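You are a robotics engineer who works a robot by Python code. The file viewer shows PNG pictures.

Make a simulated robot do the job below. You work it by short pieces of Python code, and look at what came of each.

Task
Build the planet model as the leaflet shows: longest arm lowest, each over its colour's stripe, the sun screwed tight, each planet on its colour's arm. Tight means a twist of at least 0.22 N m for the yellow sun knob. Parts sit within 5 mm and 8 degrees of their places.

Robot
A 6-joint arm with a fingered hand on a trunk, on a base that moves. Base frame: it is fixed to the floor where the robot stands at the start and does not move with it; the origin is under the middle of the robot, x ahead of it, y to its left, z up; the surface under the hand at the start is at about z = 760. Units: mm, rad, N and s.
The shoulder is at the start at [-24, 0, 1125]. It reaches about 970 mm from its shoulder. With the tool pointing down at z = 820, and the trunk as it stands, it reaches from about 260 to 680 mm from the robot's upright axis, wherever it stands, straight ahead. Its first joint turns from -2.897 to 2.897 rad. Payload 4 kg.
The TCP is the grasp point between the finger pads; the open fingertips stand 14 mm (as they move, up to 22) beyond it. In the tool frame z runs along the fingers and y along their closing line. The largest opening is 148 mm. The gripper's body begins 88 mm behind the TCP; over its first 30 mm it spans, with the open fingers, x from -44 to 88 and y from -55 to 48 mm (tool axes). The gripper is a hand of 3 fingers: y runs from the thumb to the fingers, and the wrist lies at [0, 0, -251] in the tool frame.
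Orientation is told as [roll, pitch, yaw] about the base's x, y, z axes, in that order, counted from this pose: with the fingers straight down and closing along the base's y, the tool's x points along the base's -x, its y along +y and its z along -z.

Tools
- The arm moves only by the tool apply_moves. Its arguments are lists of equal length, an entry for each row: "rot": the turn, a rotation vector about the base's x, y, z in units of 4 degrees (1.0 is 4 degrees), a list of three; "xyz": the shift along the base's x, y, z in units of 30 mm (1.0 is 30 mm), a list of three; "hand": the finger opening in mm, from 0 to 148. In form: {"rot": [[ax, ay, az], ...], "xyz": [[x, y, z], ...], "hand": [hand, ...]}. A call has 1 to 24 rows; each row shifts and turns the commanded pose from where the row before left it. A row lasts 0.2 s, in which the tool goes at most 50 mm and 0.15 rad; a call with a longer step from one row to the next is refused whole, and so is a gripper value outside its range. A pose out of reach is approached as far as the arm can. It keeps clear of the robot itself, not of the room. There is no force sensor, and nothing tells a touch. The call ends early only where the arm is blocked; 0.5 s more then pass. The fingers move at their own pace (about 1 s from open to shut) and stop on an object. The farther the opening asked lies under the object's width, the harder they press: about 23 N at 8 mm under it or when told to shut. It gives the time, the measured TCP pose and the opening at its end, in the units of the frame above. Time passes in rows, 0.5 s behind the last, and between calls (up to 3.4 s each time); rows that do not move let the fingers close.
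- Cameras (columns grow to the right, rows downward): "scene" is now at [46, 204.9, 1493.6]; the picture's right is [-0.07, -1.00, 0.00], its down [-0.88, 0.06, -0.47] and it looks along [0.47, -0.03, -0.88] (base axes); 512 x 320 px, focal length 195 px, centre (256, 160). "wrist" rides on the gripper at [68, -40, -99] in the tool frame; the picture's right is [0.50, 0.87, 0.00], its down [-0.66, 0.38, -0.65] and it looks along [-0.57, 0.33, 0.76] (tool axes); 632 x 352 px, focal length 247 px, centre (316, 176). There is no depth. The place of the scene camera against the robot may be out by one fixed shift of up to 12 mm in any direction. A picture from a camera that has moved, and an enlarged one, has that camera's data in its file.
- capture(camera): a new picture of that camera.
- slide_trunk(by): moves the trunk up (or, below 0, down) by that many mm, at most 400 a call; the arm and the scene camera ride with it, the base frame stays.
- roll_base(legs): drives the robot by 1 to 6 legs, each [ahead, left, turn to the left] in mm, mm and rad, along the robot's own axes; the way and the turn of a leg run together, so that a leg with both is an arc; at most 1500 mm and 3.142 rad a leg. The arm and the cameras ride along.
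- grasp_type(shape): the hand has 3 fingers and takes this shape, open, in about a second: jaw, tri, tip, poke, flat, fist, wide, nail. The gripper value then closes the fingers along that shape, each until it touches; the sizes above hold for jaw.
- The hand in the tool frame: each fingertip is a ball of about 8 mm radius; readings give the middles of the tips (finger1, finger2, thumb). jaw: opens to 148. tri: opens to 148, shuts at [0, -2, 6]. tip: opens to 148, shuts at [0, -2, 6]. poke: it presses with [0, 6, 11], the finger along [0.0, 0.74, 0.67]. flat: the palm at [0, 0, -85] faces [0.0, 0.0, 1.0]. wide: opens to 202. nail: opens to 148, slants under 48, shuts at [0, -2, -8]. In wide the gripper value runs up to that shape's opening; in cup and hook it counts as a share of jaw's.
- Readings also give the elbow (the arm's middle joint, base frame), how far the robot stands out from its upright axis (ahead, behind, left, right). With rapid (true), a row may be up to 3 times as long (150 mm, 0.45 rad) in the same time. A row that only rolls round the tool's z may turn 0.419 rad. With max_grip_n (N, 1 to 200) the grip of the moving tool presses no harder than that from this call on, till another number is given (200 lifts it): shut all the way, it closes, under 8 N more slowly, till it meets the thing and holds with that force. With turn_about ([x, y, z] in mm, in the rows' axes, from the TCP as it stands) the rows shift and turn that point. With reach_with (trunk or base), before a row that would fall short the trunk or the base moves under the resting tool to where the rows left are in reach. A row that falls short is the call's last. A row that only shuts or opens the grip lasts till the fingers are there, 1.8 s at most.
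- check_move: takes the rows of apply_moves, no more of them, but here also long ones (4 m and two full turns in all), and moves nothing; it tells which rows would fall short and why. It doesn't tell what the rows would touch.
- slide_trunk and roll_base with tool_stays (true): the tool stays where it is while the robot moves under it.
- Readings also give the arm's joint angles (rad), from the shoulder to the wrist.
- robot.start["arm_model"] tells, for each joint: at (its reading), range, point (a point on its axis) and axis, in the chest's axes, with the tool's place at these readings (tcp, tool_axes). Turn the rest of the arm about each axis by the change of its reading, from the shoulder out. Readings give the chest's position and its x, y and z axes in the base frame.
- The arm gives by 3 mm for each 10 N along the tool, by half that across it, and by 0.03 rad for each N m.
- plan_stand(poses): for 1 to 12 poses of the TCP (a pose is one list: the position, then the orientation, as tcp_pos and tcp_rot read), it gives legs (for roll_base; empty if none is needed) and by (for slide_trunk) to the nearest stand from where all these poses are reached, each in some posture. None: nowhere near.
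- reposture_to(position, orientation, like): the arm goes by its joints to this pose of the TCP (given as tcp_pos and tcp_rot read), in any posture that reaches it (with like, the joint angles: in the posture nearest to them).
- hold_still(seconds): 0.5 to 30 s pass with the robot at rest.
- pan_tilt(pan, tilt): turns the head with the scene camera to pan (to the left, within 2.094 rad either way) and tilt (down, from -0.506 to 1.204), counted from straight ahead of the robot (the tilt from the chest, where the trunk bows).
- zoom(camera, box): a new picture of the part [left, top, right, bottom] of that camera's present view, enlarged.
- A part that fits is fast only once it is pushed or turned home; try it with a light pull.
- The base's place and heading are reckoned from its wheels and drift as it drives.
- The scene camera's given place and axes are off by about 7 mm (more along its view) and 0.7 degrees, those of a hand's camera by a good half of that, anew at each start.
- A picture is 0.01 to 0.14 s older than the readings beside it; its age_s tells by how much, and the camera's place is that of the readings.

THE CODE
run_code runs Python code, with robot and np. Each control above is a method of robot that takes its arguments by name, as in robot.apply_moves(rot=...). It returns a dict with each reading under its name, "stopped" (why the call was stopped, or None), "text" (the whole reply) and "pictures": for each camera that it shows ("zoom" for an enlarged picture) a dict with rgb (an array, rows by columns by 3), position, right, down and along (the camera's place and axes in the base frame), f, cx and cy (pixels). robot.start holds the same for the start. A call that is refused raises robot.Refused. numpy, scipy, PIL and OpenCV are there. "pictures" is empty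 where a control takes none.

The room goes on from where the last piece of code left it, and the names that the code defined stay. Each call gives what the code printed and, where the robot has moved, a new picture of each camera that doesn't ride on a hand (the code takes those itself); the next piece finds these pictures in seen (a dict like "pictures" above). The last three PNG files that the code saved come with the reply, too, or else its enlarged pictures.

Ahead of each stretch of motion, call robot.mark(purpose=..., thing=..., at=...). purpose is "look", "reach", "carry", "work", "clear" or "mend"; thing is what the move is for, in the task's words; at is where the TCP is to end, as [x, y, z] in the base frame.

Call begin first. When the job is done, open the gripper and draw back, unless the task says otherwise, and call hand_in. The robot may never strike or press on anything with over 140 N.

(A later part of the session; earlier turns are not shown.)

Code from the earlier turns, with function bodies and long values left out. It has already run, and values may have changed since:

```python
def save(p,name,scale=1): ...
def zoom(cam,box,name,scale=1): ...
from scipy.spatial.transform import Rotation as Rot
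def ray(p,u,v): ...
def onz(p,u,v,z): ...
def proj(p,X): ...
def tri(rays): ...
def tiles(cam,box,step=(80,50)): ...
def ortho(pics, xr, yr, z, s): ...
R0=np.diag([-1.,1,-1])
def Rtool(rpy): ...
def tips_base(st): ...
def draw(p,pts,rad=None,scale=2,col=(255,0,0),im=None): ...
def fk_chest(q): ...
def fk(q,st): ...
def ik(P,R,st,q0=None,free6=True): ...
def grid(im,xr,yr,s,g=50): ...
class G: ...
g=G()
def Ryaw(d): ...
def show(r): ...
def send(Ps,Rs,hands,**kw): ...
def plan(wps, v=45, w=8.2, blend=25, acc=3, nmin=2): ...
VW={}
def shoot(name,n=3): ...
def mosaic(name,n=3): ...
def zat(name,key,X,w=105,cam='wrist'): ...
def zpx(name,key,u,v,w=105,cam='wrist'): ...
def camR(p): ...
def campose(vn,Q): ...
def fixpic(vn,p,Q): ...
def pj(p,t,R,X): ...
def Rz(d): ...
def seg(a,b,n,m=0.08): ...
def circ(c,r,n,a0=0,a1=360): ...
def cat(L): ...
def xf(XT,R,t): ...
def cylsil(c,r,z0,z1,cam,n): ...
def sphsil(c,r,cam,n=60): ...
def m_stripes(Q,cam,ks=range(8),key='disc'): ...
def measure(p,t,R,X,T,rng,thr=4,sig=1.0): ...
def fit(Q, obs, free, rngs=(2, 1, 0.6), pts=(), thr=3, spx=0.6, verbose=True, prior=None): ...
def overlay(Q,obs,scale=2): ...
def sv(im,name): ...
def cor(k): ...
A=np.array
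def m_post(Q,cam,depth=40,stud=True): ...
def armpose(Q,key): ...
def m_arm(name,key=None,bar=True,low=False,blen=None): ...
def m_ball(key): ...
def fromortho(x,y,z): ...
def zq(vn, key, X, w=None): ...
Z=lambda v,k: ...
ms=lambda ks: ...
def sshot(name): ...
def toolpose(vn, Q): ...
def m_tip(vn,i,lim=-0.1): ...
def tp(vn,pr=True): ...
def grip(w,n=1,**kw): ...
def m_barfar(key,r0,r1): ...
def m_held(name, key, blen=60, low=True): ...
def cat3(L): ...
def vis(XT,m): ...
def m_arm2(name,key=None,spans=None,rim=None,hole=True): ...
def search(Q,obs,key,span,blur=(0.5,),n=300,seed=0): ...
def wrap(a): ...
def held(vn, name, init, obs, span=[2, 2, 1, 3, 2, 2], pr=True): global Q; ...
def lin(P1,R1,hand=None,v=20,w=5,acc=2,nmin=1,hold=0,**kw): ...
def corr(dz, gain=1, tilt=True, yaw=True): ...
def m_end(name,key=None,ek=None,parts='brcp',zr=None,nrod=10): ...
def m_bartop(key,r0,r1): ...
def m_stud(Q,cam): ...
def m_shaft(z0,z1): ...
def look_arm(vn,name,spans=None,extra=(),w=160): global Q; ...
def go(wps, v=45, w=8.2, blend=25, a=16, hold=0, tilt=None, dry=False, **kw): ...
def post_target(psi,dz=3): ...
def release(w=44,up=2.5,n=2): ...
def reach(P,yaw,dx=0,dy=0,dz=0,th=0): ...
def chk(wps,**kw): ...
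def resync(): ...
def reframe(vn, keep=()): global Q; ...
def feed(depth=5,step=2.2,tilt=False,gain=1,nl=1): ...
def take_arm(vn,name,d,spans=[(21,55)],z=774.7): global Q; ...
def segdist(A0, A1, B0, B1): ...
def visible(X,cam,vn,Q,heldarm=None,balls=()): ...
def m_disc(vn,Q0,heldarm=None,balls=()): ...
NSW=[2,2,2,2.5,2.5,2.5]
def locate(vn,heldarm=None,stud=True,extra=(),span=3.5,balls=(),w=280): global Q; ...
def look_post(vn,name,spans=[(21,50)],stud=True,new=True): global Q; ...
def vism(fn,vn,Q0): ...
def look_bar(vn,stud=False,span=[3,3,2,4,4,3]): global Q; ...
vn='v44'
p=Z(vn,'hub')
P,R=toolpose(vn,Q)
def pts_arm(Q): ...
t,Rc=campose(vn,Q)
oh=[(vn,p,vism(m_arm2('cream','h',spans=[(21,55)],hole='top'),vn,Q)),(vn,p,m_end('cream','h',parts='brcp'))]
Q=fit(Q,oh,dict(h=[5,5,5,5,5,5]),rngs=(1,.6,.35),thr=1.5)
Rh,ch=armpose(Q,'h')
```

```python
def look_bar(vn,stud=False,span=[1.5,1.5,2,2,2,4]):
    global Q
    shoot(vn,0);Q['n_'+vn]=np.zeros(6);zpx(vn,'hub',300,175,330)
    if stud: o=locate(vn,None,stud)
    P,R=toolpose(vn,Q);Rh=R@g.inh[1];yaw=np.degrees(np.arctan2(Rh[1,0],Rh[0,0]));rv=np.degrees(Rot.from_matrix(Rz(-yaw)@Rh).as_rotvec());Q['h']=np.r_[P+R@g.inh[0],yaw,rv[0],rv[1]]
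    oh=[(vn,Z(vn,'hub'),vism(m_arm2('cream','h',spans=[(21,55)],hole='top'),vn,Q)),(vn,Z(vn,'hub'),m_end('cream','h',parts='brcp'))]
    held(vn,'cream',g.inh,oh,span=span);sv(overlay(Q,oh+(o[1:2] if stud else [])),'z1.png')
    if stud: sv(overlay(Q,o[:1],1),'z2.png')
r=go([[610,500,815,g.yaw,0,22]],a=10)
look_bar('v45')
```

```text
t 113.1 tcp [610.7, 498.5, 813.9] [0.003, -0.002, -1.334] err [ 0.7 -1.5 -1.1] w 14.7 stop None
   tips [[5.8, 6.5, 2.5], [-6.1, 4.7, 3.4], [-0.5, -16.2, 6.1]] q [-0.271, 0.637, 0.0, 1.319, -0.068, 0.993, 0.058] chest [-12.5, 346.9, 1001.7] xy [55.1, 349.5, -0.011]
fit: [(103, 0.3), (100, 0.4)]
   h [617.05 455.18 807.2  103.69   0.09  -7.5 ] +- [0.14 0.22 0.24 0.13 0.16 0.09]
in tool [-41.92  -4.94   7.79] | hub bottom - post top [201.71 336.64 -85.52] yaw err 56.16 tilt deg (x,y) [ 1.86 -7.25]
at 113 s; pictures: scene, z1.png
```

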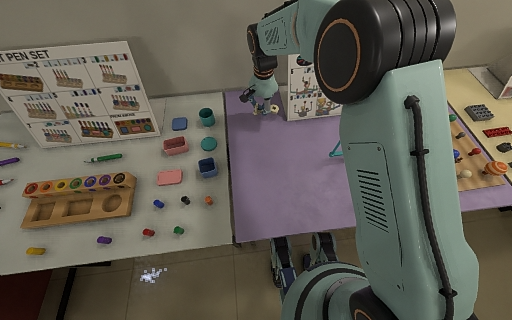

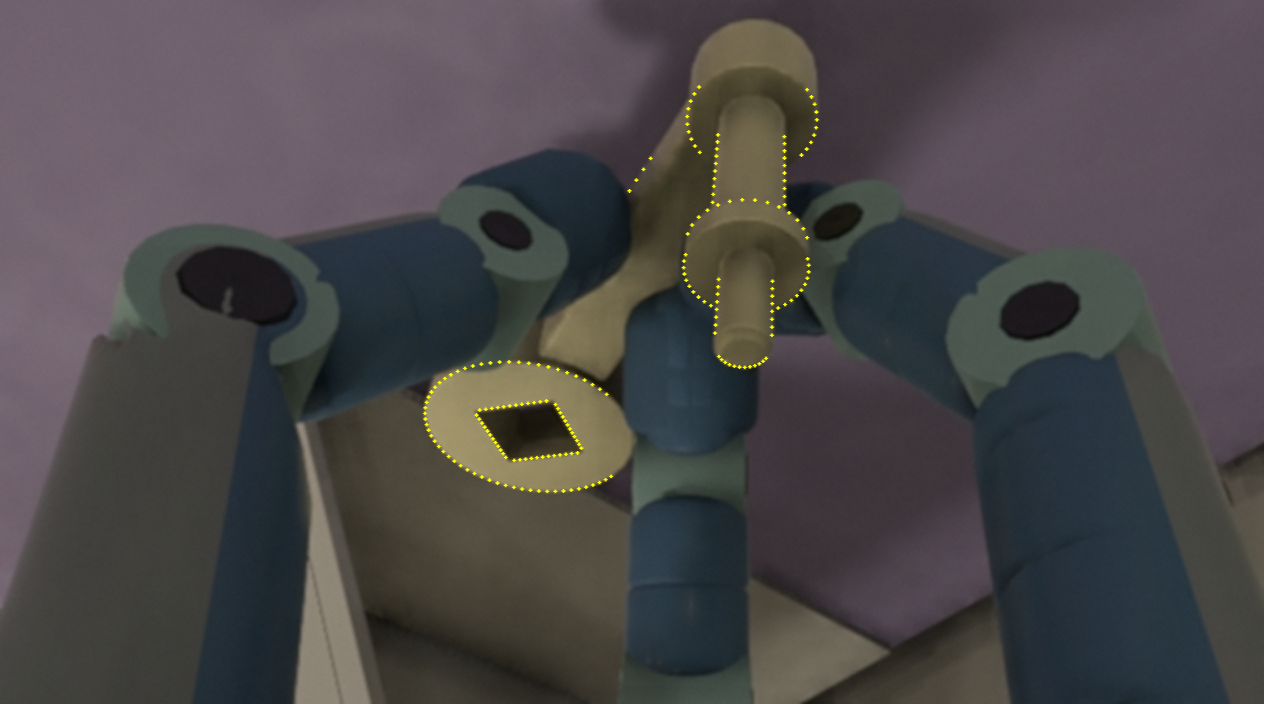

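```python
Rt=Rz(Q['disc'][3]+45)@g.inh[1].T
psi=Rot.from_matrix(Rt@R0.T).as_euler('xyz',degrees=True)[2];tl=np.degrees(Rot.from_matrix(Rt@Ryaw(psi).T).as_rotvec())
g.bias=A([2.3,-2.5,-1.8])
P1=Q['disc'][:3]+[0,0,Q['post'][3]+8]-Rt@(g.inh[0]+g.inh[1]@[0,0,-11.6])-g.bias;print(P1,psi,tl)
W=[[520,450,905,g.yaw-15,0],[470,300,958,g.yaw-38,0],[P1[0],P1[1],952,psi,0],[*P1,psi,0,12]]
chk(W,blend=[60,60,20],tilt=tl,v=36,a=10)
r=go(W,blend=[60,60,20],tilt=tl,v=36,w=7,a=10)
def look_bar(vn,stud=False,span=[1.5,1.5,2,2,2,4]):
    global Q
    shoot(vn,0);Q['n_'+vn]=np.zeros(6);zpx(vn,'arm',300,175,330)
    o=locate(vn,None,stud,w=400)
    P,R=toolpose(vn,Q);Rh=R@g.inh[1];yaw=np.degrees(np.arctan2(Rh[1,0],Rh[0,0]));rv=np.degrees(Rot.from_matrix(Rz(-yaw)@Rh).as_rotvec());Q['h']=np.r_[P+R@g.inh[0],yaw,rv[0],rv[1]]
    zq(vn,'hub2',Q['h'][:3],140)
    oh=[(vn,Z(vn,'hub2'),vism(m_arm2('cream','h',spans=[(21,55)],hole='top'),vn,Q)),(vn,Z(vn,'arm'),m_end('cream','h',parts='brcp'))]
    held(vn,'cream',g.inh,oh,span=span);sv(overlay(Q,oh[:1]+[(vn,Z(vn,'hub2'),m_stud)]),'z1.png')
    sv(np.hstack([overlay(Q,o[:1],1.4),overlay(Q,oh[1:],1.4)]),'z2.png')
look_bar('v46')
```

```text
[445.16 150.47 924.86] -132.70040133292034 [-5.85  5.14  0.01]
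18 every row is in reach
t 117.1 tcp [446.2, 148.5, 923.7] [0.002, -0.134, -2.316] err [ 1.04 -1.97 -1.16] w 15.4 stop None
   tips [[7.3, 4.7, 2.1], [-6.1, 4.7, 3.4], [-0.1, -16.2, 5.0]] q [0.394, 0.192, 0.0, 1.775, -0.059, 1.035, 0.379] chest [-12.6, 346.9, 1001.7] xy [55.0, 349.5, -0.011]
fit: [(111, 0.19)]
   n_v46 [ 1.27 -1.32  0.54  0.49  0.65  0.25] +- [0.61 0.63 0.54 2.32 2.11 1.8 ]
v46 tool [446.86 147.47 923.53] rpy deg [   0.18   -7.68 -132.71] - cmd [ 1.7  -3.   -1.33] rot err mrad [ 1.55 -1.17 -0.16]
fit: [(101, 0.38), (101, 0.47)]
   h [415.34 118.58 921.67  48.87   2.4    0.72] +- [0.12 0.2  0.17 0.1  0.16 0.08]
in tool [-41.98  -3.59   7.52] | hub bottom - post top [-0.08 -1.22 28.86] yaw err 1.34 tilt deg (x,y) [ 2.28 -1.04]
at 117 s; pictures: scene, z1.png, z2.png
```

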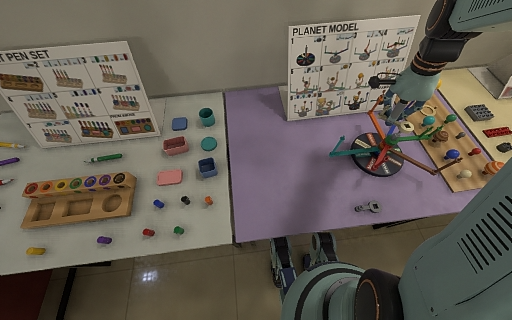

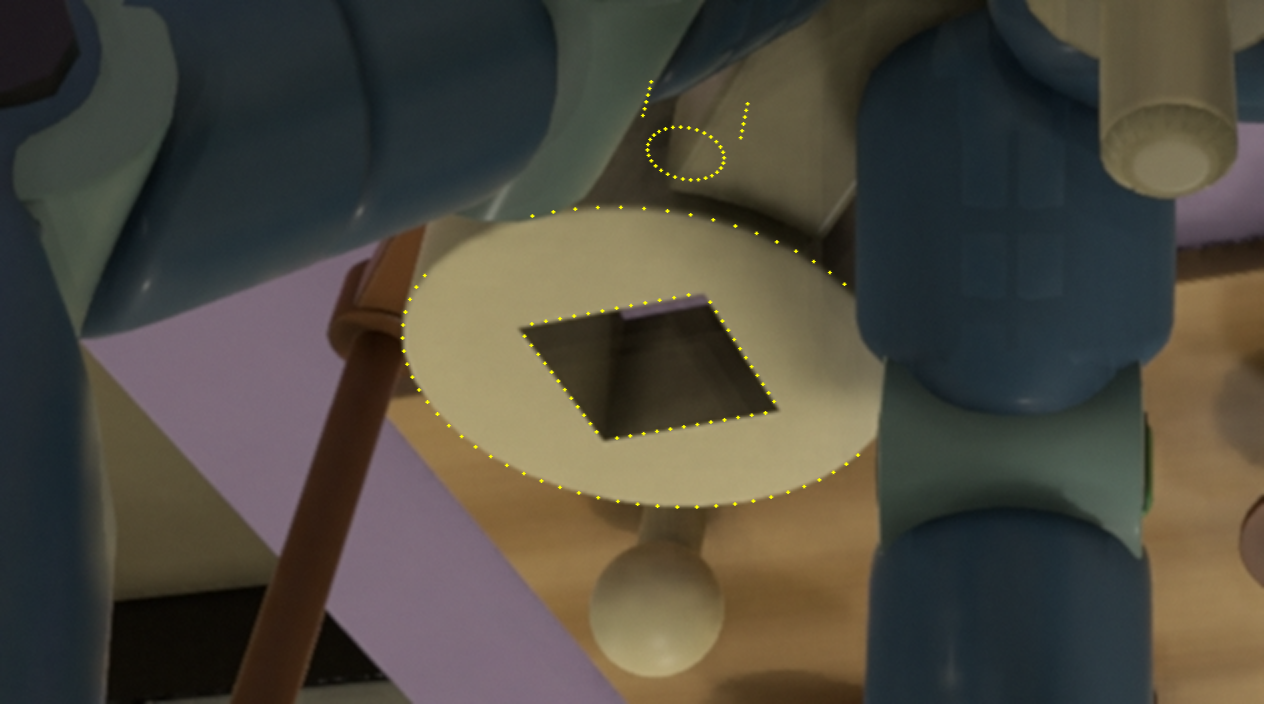

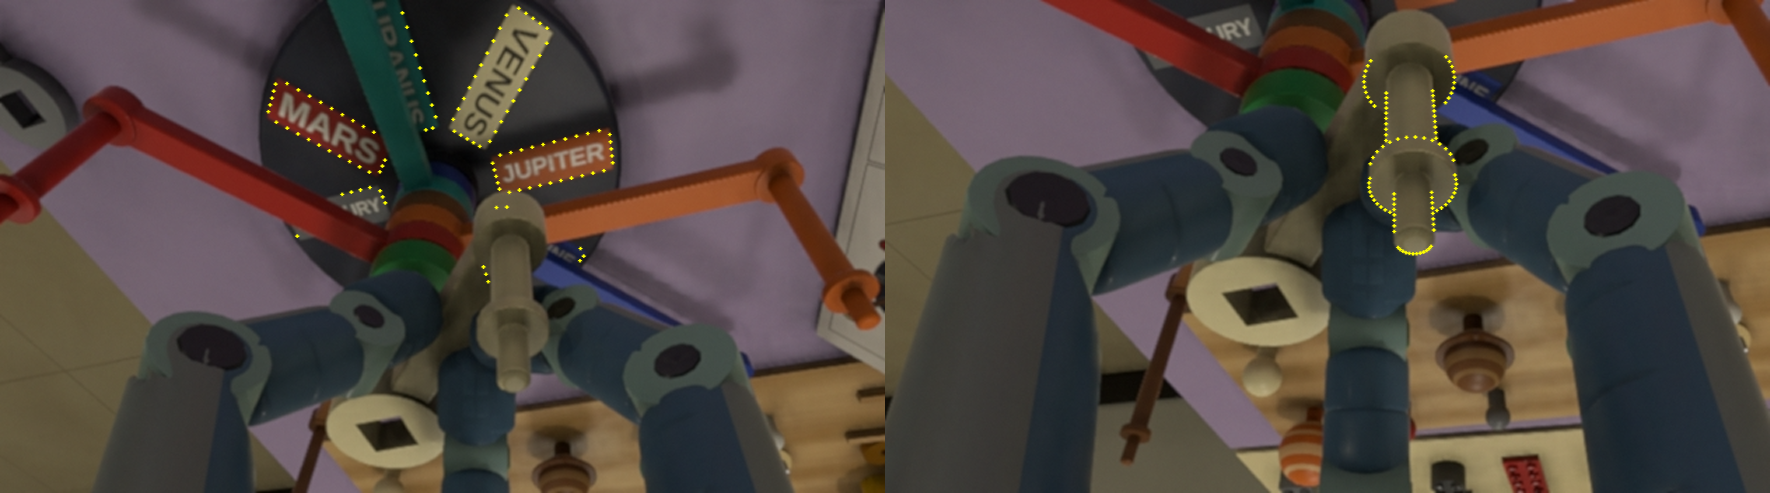

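```python
P1,R1=corr(2.5)
zs=[26,20,14,9,5,2,0]
r=send([P1+[0,0,a] for a in [24,19,13,8,4,1.5,0]],[R1]*7,[0]*7)
look_bar('v47',stud=True)
```

```text
t 118.7 tcp [445.7, 149.6, 898.6] [0.042, -0.121, -2.343] err [ 0.3  -1.58 -0.66] w 15.4 stop None
   tips [[7.3, 4.7, 2.1], [-6.1, 4.7, 3.4], [-0.1, -16.2, 5.0]] q [0.386, 0.201, 0.0, 1.841, -0.066, 0.923, 0.424] chest [-12.5, 346.9, 1001.7] xy [55.1, 349.5, -0.011]
fit: [(108, 0.19), (42, 0.46)]
   n_v47 [ 0.8  -0.66  0.35 -0.92  1.71  0.62] +- [0.3  0.36 0.36 1.89 1.68 0.93]
v47 tool [447.24 148.49 898.2 ] rpy deg [   2.39   -6.97 -134.37] - cmd [ 1.84 -2.69 -1.06] rot err mrad [ 2.3   2.26 -0.76]
fit: [(99, 0.39), (96, 0.5)]
   h [415.14 120.14 895.63  47.6    0.78   0.23] +- [0.13 0.22 0.19 0.1  0.15 0.08]
in tool [-42.08  -3.44   7.59] | hub bottom - post top [0.03 0.2  2.81] yaw err 0.08 tilt deg (x,y) [ 0.73 -0.36]
at 119 s; pictures: scene, z1.png, z2.png
```

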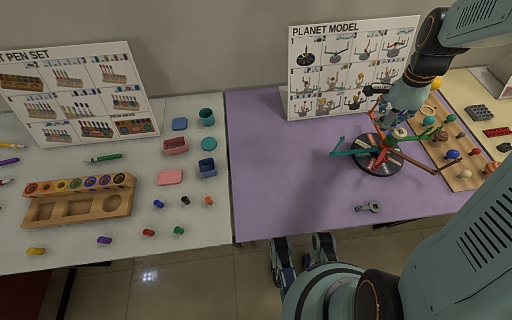

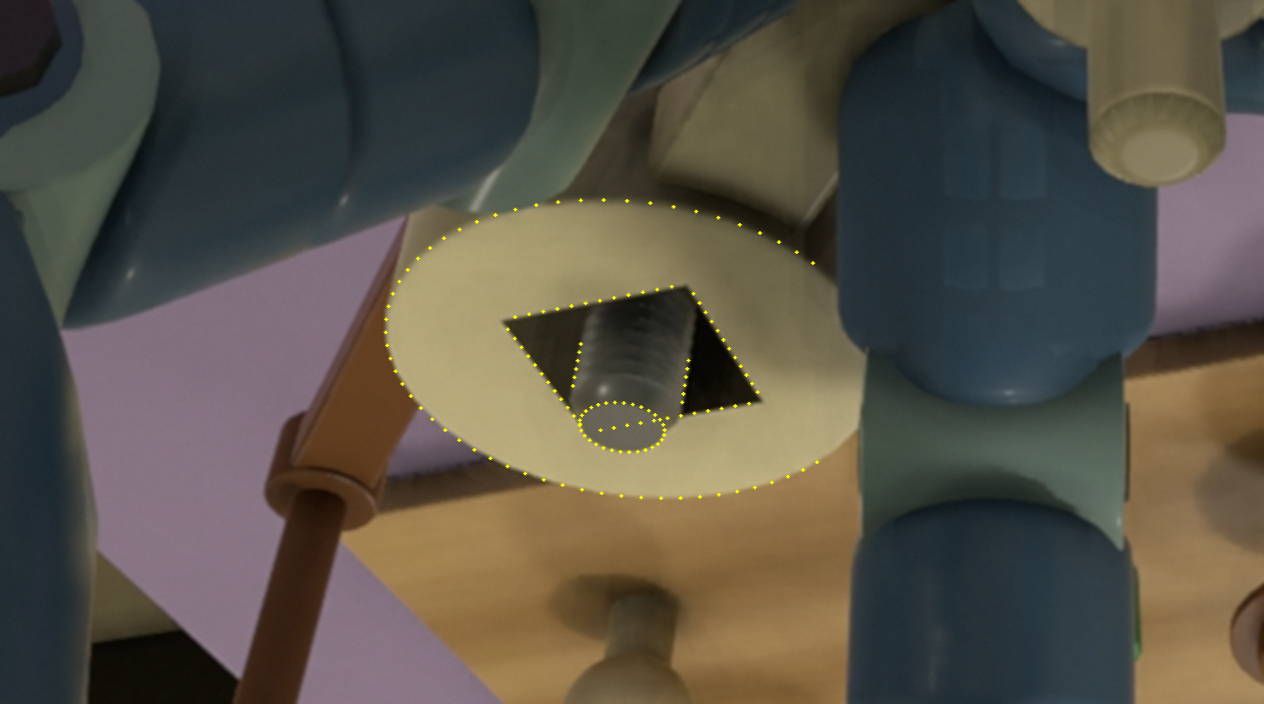

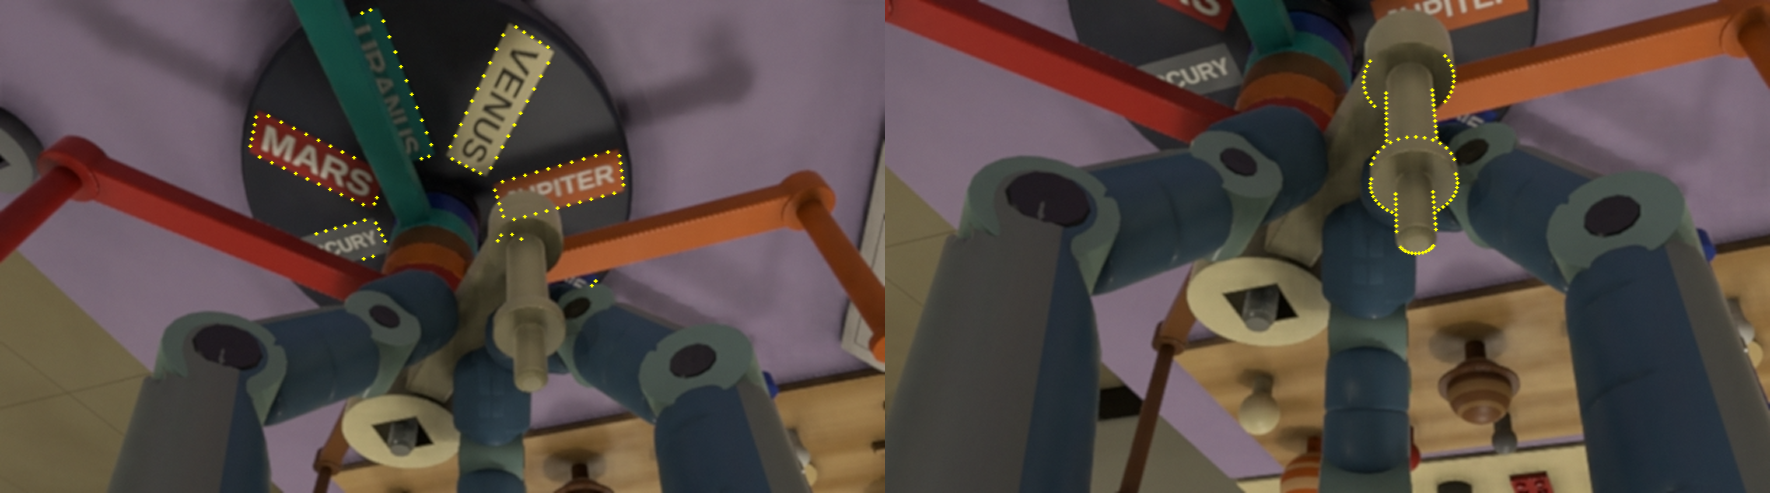

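```python
sshot('s47');vs='s47';Q['n_'+vs]=np.zeros(6);zq(vs,'disc',Q['disc'][:3]+[0,0,20],85);zq(vs,'hub',Q['h'][:3],40)
os_=[(vs,Z(vs,'disc'),m_disc(vs,Q)),(vs,Z(vs,'hub'),m_stud)]
Q=search(Q,os_,'n_'+vs,[4,4,4,0,0,0],blur=(1.2,.6),n=300);Q=fit(Q,os_,{'n_'+vs:NSW},rngs=(1,.7,.4))
ohs=[(vs,Z(vs,'hub'),m_arm2('cream','h',spans=[],hole='top'))]
vn='v47';oh=[(vn,Z(vn,'hub2'),vism(m_arm2('cream','h',spans=[(21,55)],hole='top'),vn,Q)),(vn,Z(vn,'arm'),m_end('cream','h',parts='brcp'))]
Q2=fit(Q,oh+ohs,dict(h=[5,5,5,5,3,3]),rngs=(1,.6,.35),thr=1.5)
Rh,ch=armpose(Q2,'h');print(ch-Rh[:,2]*11.6-Q['disc'][:3]-[0,0,Q['post'][1]])
sv(overlay(Q2,ohs+os_[1:],2.5),'z1.png');sv(overlay(Q2,os_[:1],2),'z2.png')
```

```text
fit: [(148, 0.14), (42, 0.2)]
   n_s47 [ 0.16 -0.7   0.66  1.58  0.35  0.17] +- [0.89 0.89 0.57 0.95 1.05 1.14]
fit: [(98, 0.41), (97, 0.59), (138, 0.41)]
   h [415.06 120.05 895.55  47.47   0.49   0.24] +- [0.03 0.05 0.04 0.06 0.12 0.05]
[-0.01  0.07  2.73]
at 119 s; pictures: z1.png, z2.png
```

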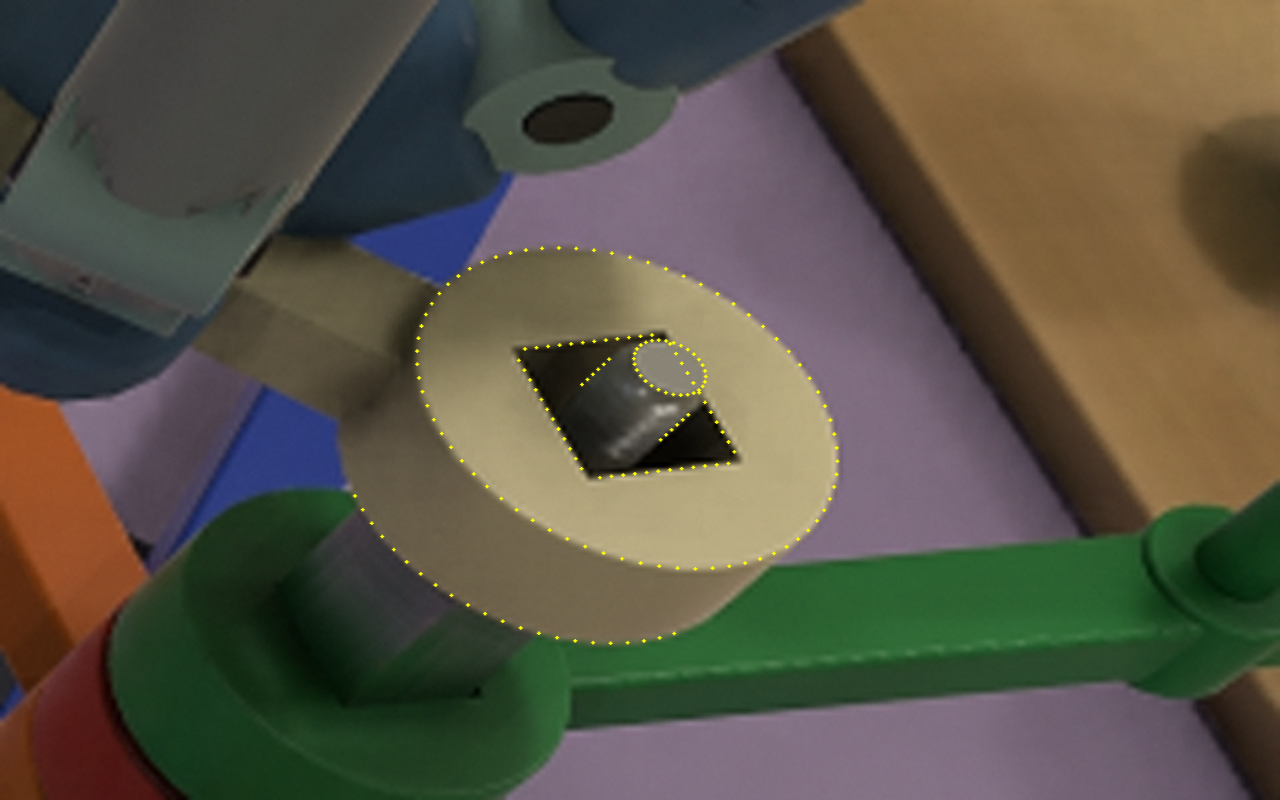

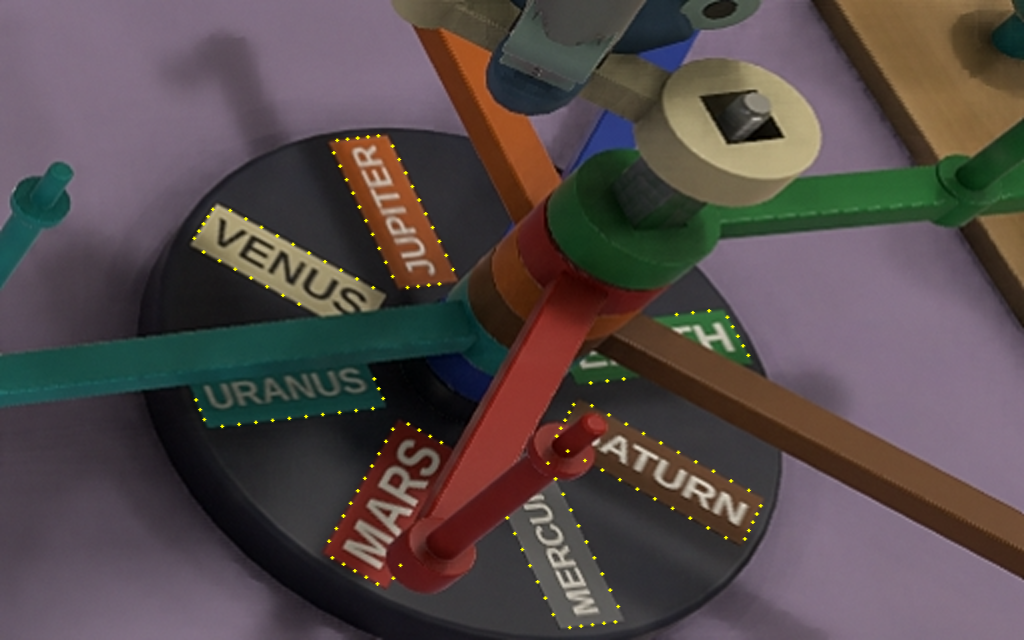

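```python
P0=g.P.copy()
r=send([P0-[0,0,a] for a in (1.5,3,4.5,6,7.5)],[g.R]*5,[0]*5)
look_bar('v48',stud=True)
```

```text
t 120.1 tcp [446.0, 150.7, 890.5] [0.042, -0.119, -2.343] err [ 0.6  -0.48 -1.26] w 15.0 stop None
   tips [[5.7, 6.7, 2.7], [-5.1, 6.1, 3.6], [0.9, -15.7, 5.3]] q [0.384, 0.211, 0.0, 1.852, -0.068, 0.901, 0.428] chest [-12.6, 346.9, 1001.7] xy [55.1, 349.5, -0.011]
fit: [(105, 0.22), (42, 0.36)]
   n_v48 [ 0.82 -0.65 -0.19 -0.32  0.9  -1.35] +- [0.3  0.37 0.34 1.95 1.68 0.92]
v48 tool [447.06 148.91 890.51] rpy deg [   2.51   -7.   -134.38] - cmd [ 1.67 -2.27 -1.25] rot err mrad [ 0.52  1.19 -0.65]
fit: [(105, 0.49), (101, 0.53)]
   h [416.18 119.28 886.89  47.54   9.76   0.63] +- [0.11 0.2  0.17 0.12 0.15 0.09]
in tool [-42.02  -1.74   8.74] | hub bottom - post top [-0.32  0.5  -5.76] yaw err 0.02 tilt deg (x,y) [ 7.58 -6.09]
at 120 s; pictures: scene, z1.png, z2.png
```

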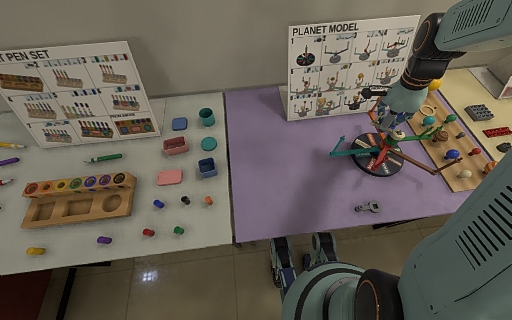

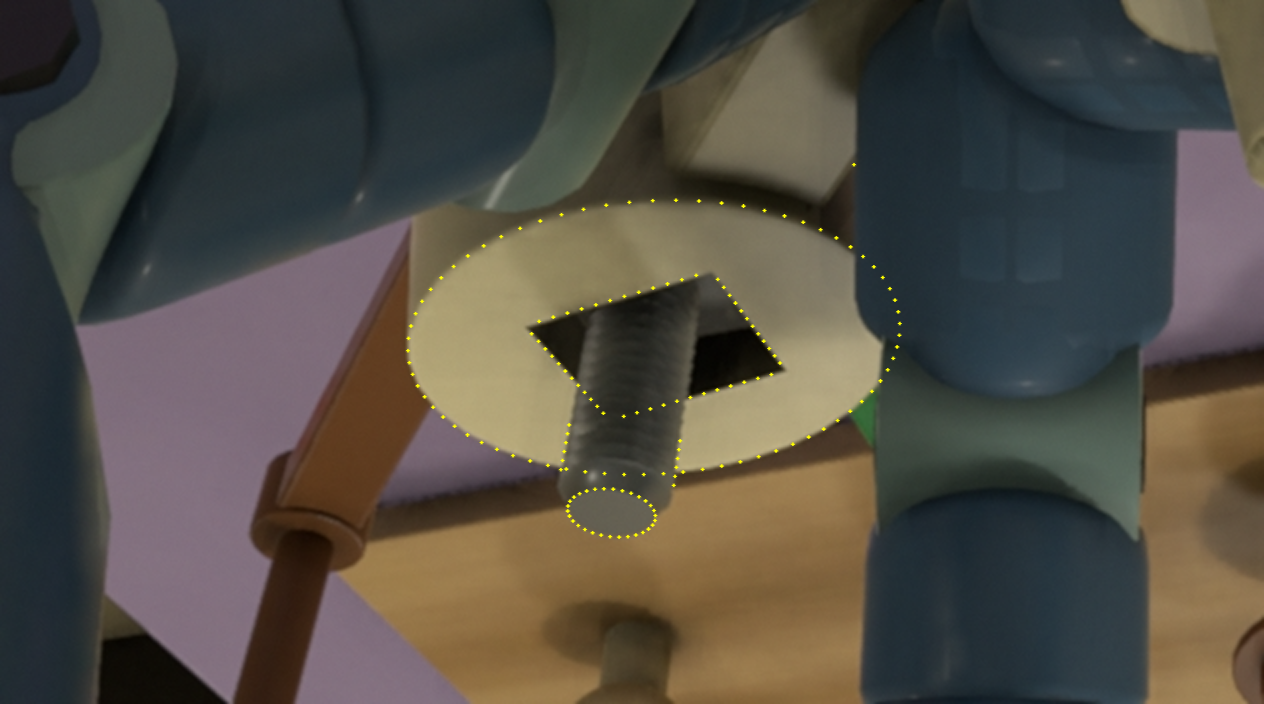

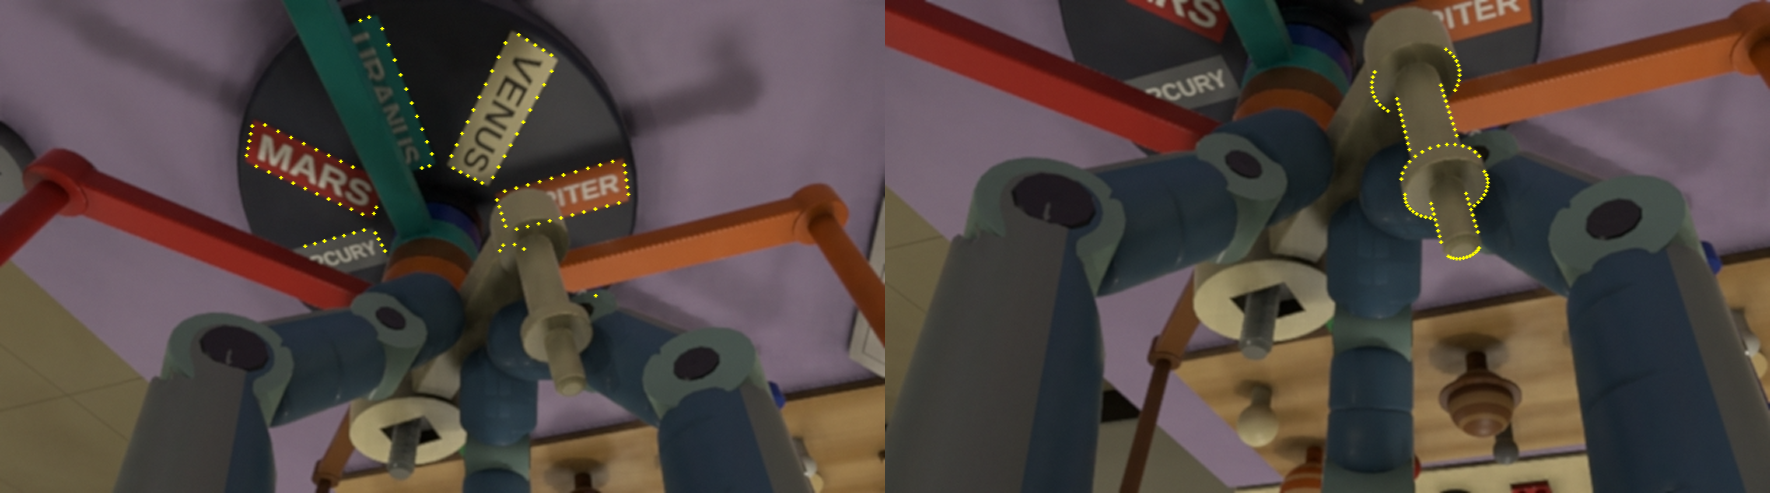

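```python
e,ye,ax=g.err;rv=np.cross(ax,[0,0,1])*0.8;P0=g.P.copy();Rs0=g.R.copy();lever=g.R@(g.inh[0]+g.inh[1]@[0,0,-9])
Ps=[];Rs=[]
for u,dz in ((.33,.3),(.67,1),(1,2.5),(1,4.5),(1,7)):
    dR=Rot.from_rotvec(rv*u).as_matrix();Ps.append(P0-(dR@lever-lever)-[0,0,dz]);Rs.append(dR@Rs0)
r=send(Ps,Rs,[0]*5)
look_bar('v49',stud=True,span=[2,2,3,2,8,5])
```

```text
t 121.4 tcp [444.0, 151.9, 886.2] [0.18, -0.106, -2.362] err [-0.03 -0.38  0.61] w 14.8 stop None
   tips [[5.8, 5.5, 3.3], [-5.3, 6.9, 3.2], [0.2, -14.3, 4.9]] q [0.356, 0.145, 0.0, 1.983, -0.157, 0.71, 0.539] chest [-12.8, 347.0, 1001.7] xy [55.1, 349.5, -0.011]
fit: [(115, 0.16), (42, 0.27)]
   n_v49 [ 1.22 -0.83  0.41 -0.78 -0.27 -0.4 ] +- [0.26 0.37 0.3  1.97 1.56 0.84]
v49 tool [445.4  150.66 885.73] rpy deg [  10.51   -6.13 -135.22] - cmd [ 1.37 -1.62  0.14] rot err mrad [-1.45 -2.08  0.59]
fit: [(103, 0.49), (94, 0.69)]
   h [416.34 120.45 886.02  47.34   6.19   6.44] +- [0.1  0.21 0.15 0.14 0.17 0.1 ]
in tool [-41.69   0.19   4.29] | hub bottom - post top [-0.43  0.33 -6.66] yaw err -0.19 tilt deg (x,y) [8.88 0.54]
at 121 s; pictures: scene, z1.png, z2.png
```

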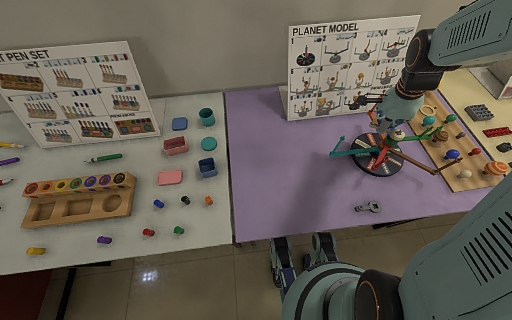

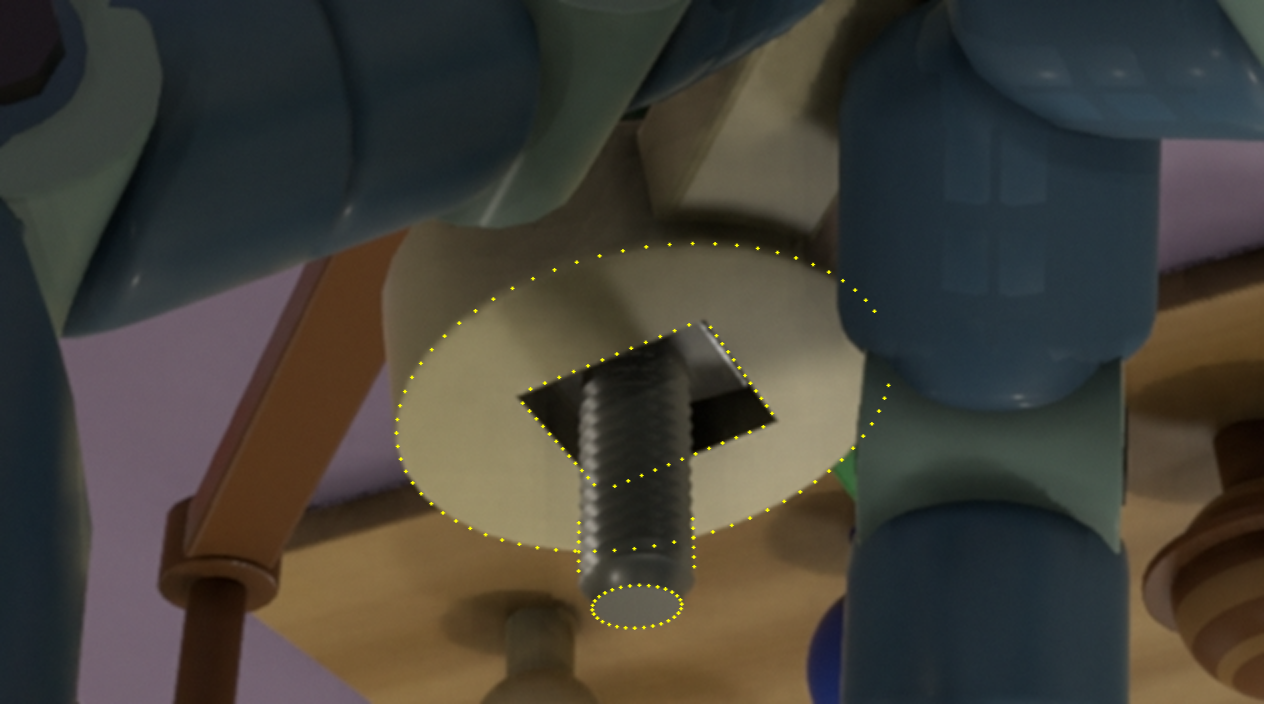

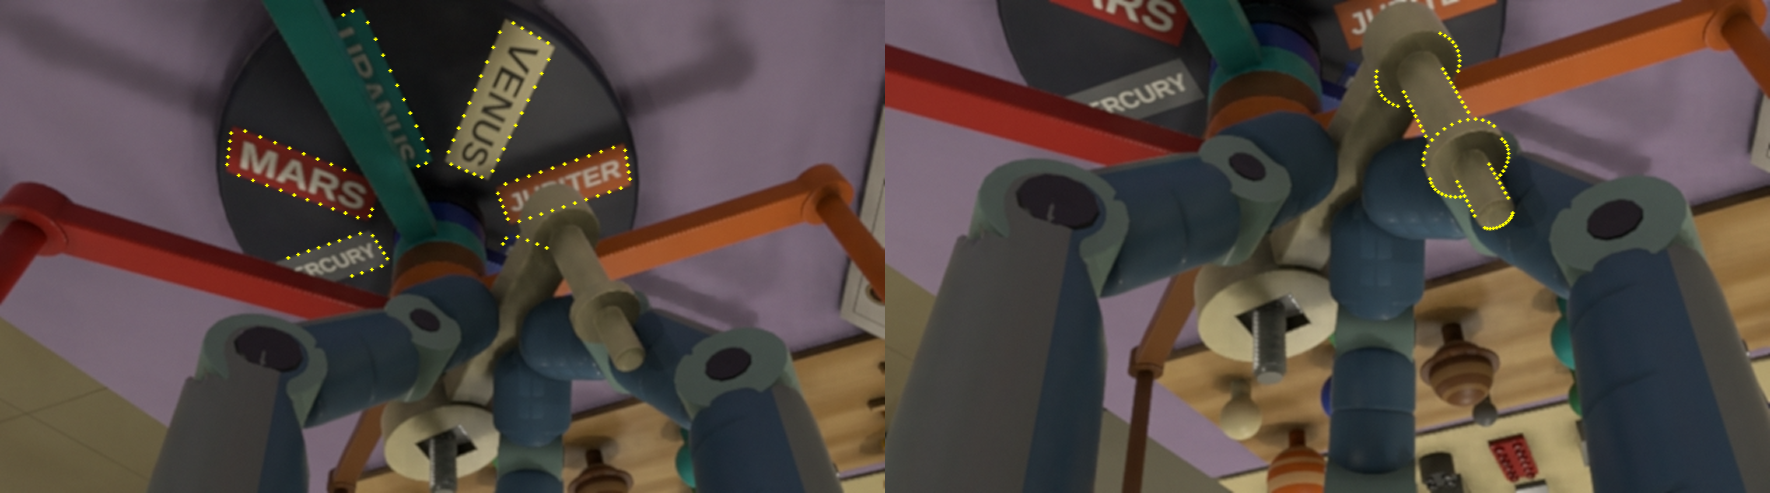

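```python
robot.mark(purpose='mend',thing='cream arm',at=[415,120,925])
ax=g.err[2];P1=g.P+g.R@[0,3,0]
r=send([g.P+g.R@[0,1,0],g.P+g.R@[0,2,0],P1,P1,P1+ax*2],[g.R]*5,[26]*5)
g.yaw=Rot.from_matrix(g.R@R0.T).as_euler('xyz',degrees=True)[2]
shoot('v50',0);save(VW['v50']['full'],'z2.png',2)
sshot('s50');save(zq('s50','hub',Q['disc'][:3]+[20,20,110],70),'z1.png',2.5)
```

```text
t 122.7 tcp [447.6, 149.7, 886.2] [0.18, -0.105, -2.359] err [ 1.14 -0.54 -1.9 ] w 25.1 stop None
   tips [[9.8, 8.9, 3.2], [-8.8, 9.9, 3.1], [-1.0, -19.6, 5.6]] q [0.36, 0.152, 0.0, 1.969, -0.152, 0.719, 0.531] chest [-12.6, 346.9, 1001.7] xy [55.1, 349.5, -0.011]
at 123 s; pictures: scene, z2.png, z1.png
```

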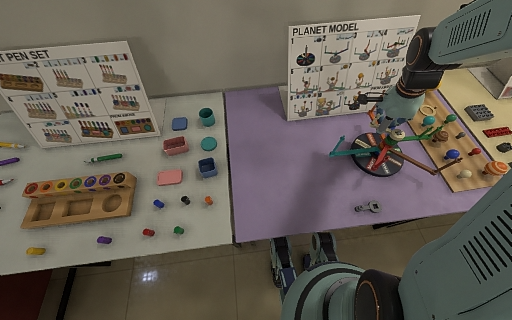

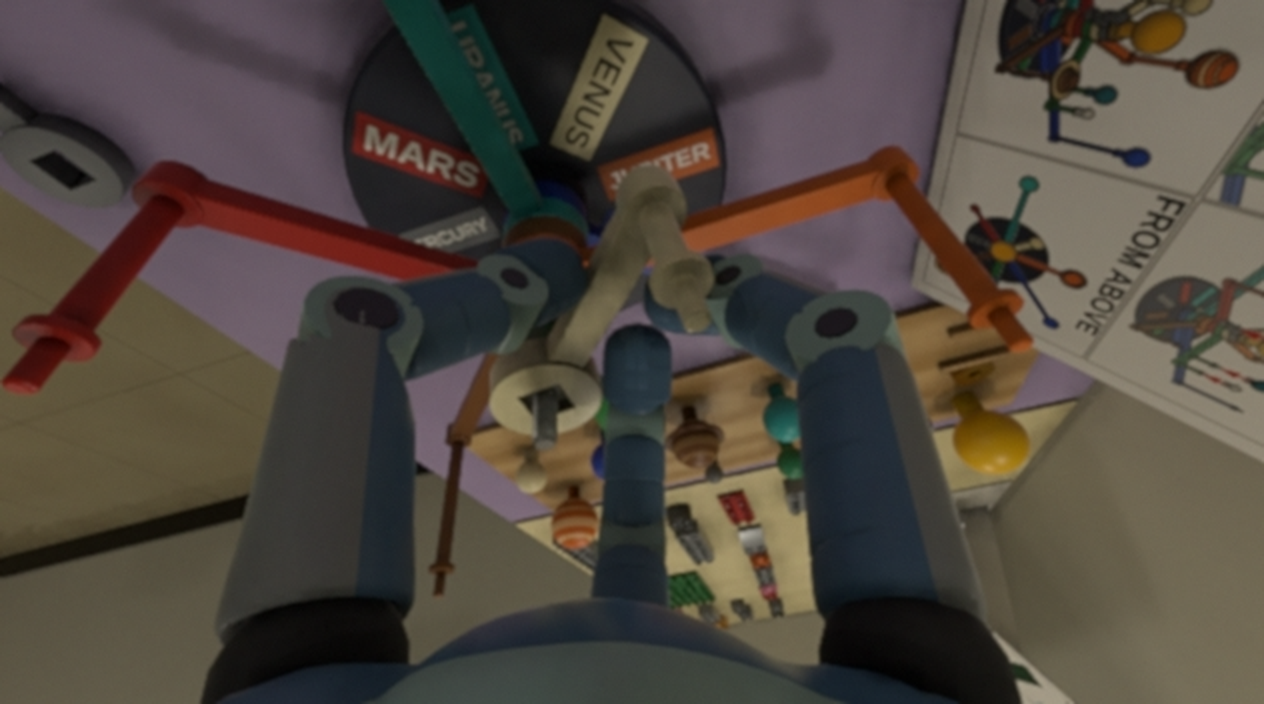

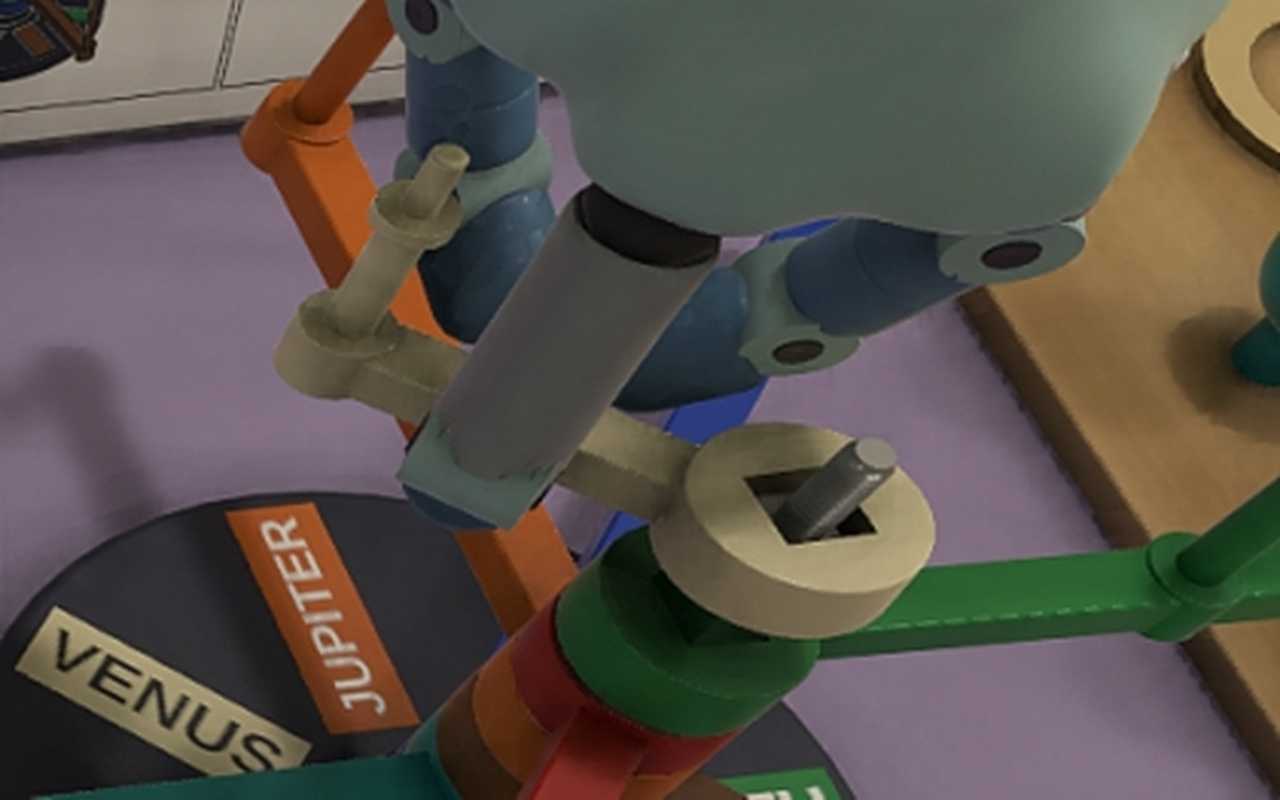

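```python
g.bias=A([2.0,-2.5,-1.5])
Pp=Q['disc'][:3]-g.bias;Pp[2]=917
r=go([[g.P[0]+3,g.P[1]-1,940,g.yaw,26,20],[Pp[0],Pp[1],935,-152,26,20],[*Pp,-152,26,12]],blend=[14,10])
shoot('v51',0);zpx('v51','hub',315,140,200);g.nplaced=6
o=locate('v51',None,True)
Q['h']=np.r_[416,120.4,886,47.4,3,6]
oh=[('v51',Z('v51','hub'),vism(m_arm2('cream','h',spans=[(21,55)],hole='top'),'v51',Q))]
Q=search(Q,oh,'h',[2,2,2,3,7,7],blur=(1,.4));Q=fit(Q,oh,dict(h=[5,5,5,5,5,5]),rngs=(.8,.5,.3),thr=1.5)
sv(overlay(Q,oh+o[1:2]),'z1.png');print('tool - axis',toolpose('v51',Q)[0]-Q['disc'][:3])
```

```text
t 125.0 tcp [413.3, 121.7, 915.8] [-0.001, 0.001, -2.656] err [ 0.34 -0.81 -1.2 ] w 26.3 stop None
   tips [[17.7, 11.1, 5.8], [-18.3, 10.3, 5.2], [0.0, -20.9, 6.5]] q [0.56, 0.148, 0.0, 1.88, 0.133, 0.949, 0.447] chest [-12.6, 347.0, 1001.7] xy [55.1, 349.5, -0.011]
fit: [(76, 0.18), (38, 0.29)]
   n_v51 [ 1.33 -1.67  0.06 -2.97  0.68  0.46] +- [0.18 0.19 0.47 1.39 1.12 0.88]
v51 tool [414.78 120.5  915.61] rpy deg [   0.04   -0.   -152.06] - cmd [ 1.82 -2.02 -1.39] rot err mrad [-0.69 -0.3  -1.09]
fit: [(98, 0.37)]
   h [416.39 121.44 887.69  47.64   0.89   7.59] +- [0.17 0.23 0.51 0.38 0.74 0.76]
tool - axis [ -0.18   0.48 139.47]
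at 125 s; pictures: scene, z1.png
```

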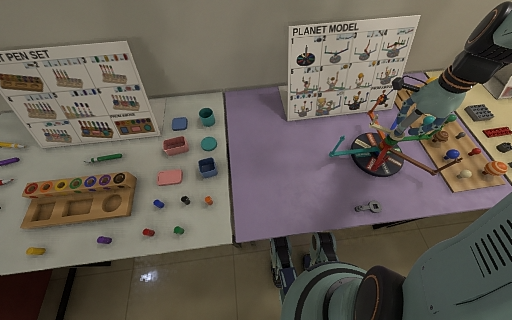

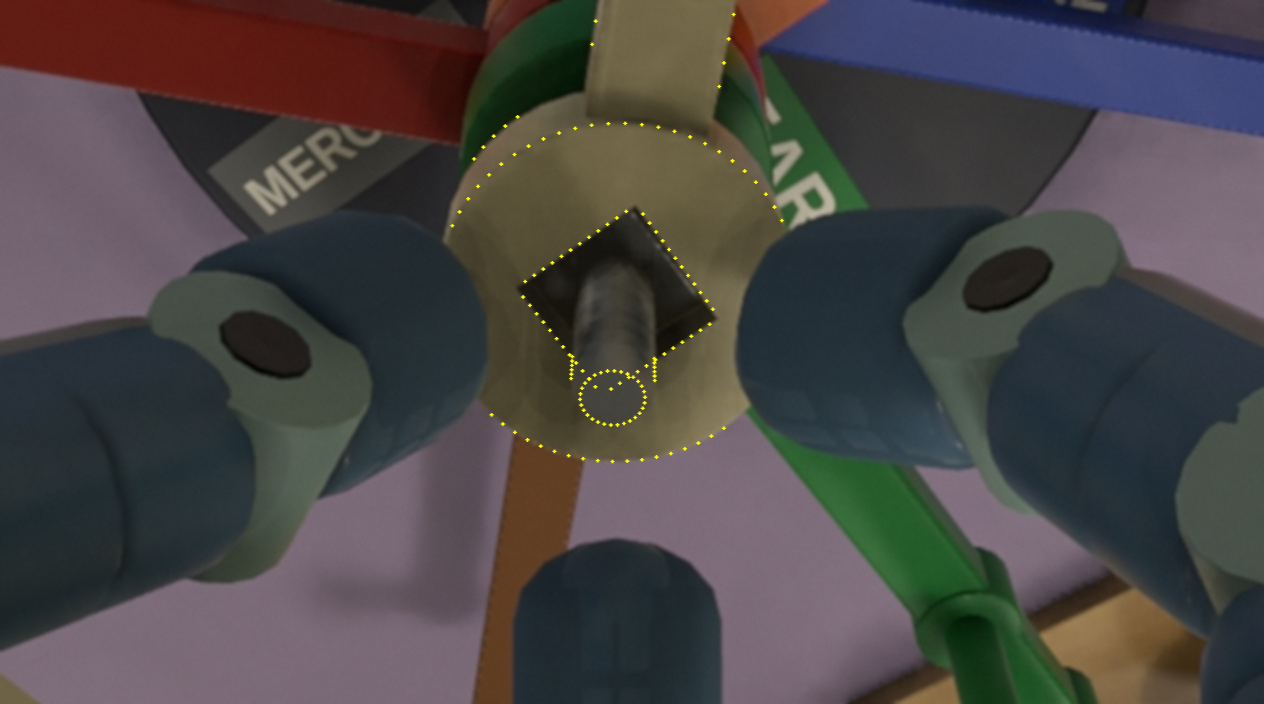

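```python
robot.mark(purpose='work',thing='cream arm',at=[415,120,882])
x,y=g.P[0],g.P[1]-.3
r=go([[x,y,906,g.yaw,26,8],[x,y,895,g.yaw,26,3.5]],blend=1)
if r['tcp_pos'][2]-g.P[2]<2.0:
    r=go([[x,y,881.5,g.yaw,26,5]])
shoot('v52',0);zpx('v52','hub',315,140,200);o=locate('v52',None,False)
sshot('s52');save(zq('s52','hub',Q['disc'][:3]+[0,0,100],60),'z2.png',2.5);save(Z('v52','hub'),'z1.png',2)
```

```text
t 126.2 tcp [412.7, 122.0, 893.2] [-0.001, 0.001, -2.656] err [-0.26 -0.21 -1.8 ] w 26.3 stop None
   tips [[17.7, 11.1, 5.8], [-18.3, 10.3, 5.2], [0.0, -20.9, 6.5]] q [0.553, 0.178, 0.0, 1.909, 0.138, 0.89, 0.442] chest [-12.5, 346.9, 1001.7] xy [55.0, 349.5, -0.011]
t 127.1 tcp [412.9, 120.2, 881.7] [0.001, 0.003, -2.656] err [-0.06 -2.01  0.2 ] w 27.2 stop None
   tips [[17.7, 11.1, 5.8], [-18.3, 10.3, 5.2], [0.0, -20.9, 6.5]] q [0.553, 0.197, 0.0, 1.92, 0.141, 0.857, 0.438] chest [-12.8, 347.0, 1001.7] xy [55.1, 349.5, -0.011]
fit: [(68, 0.1)]
   n_v52 [ 1.1  -0.93 -0.32  0.51  1.17 -1.2 ] +- [0.51 0.5  0.37 2.35 2.02 1.48]
v52 tool [414.62 119.67 881.77] rpy deg [   0.02    0.24 -152.03] - cmd [ 1.65 -2.55  0.27] rot err mrad [ 1.56 -3.81 -0.48]
at 127 s; pictures: scene, z2.png, z1.png
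```

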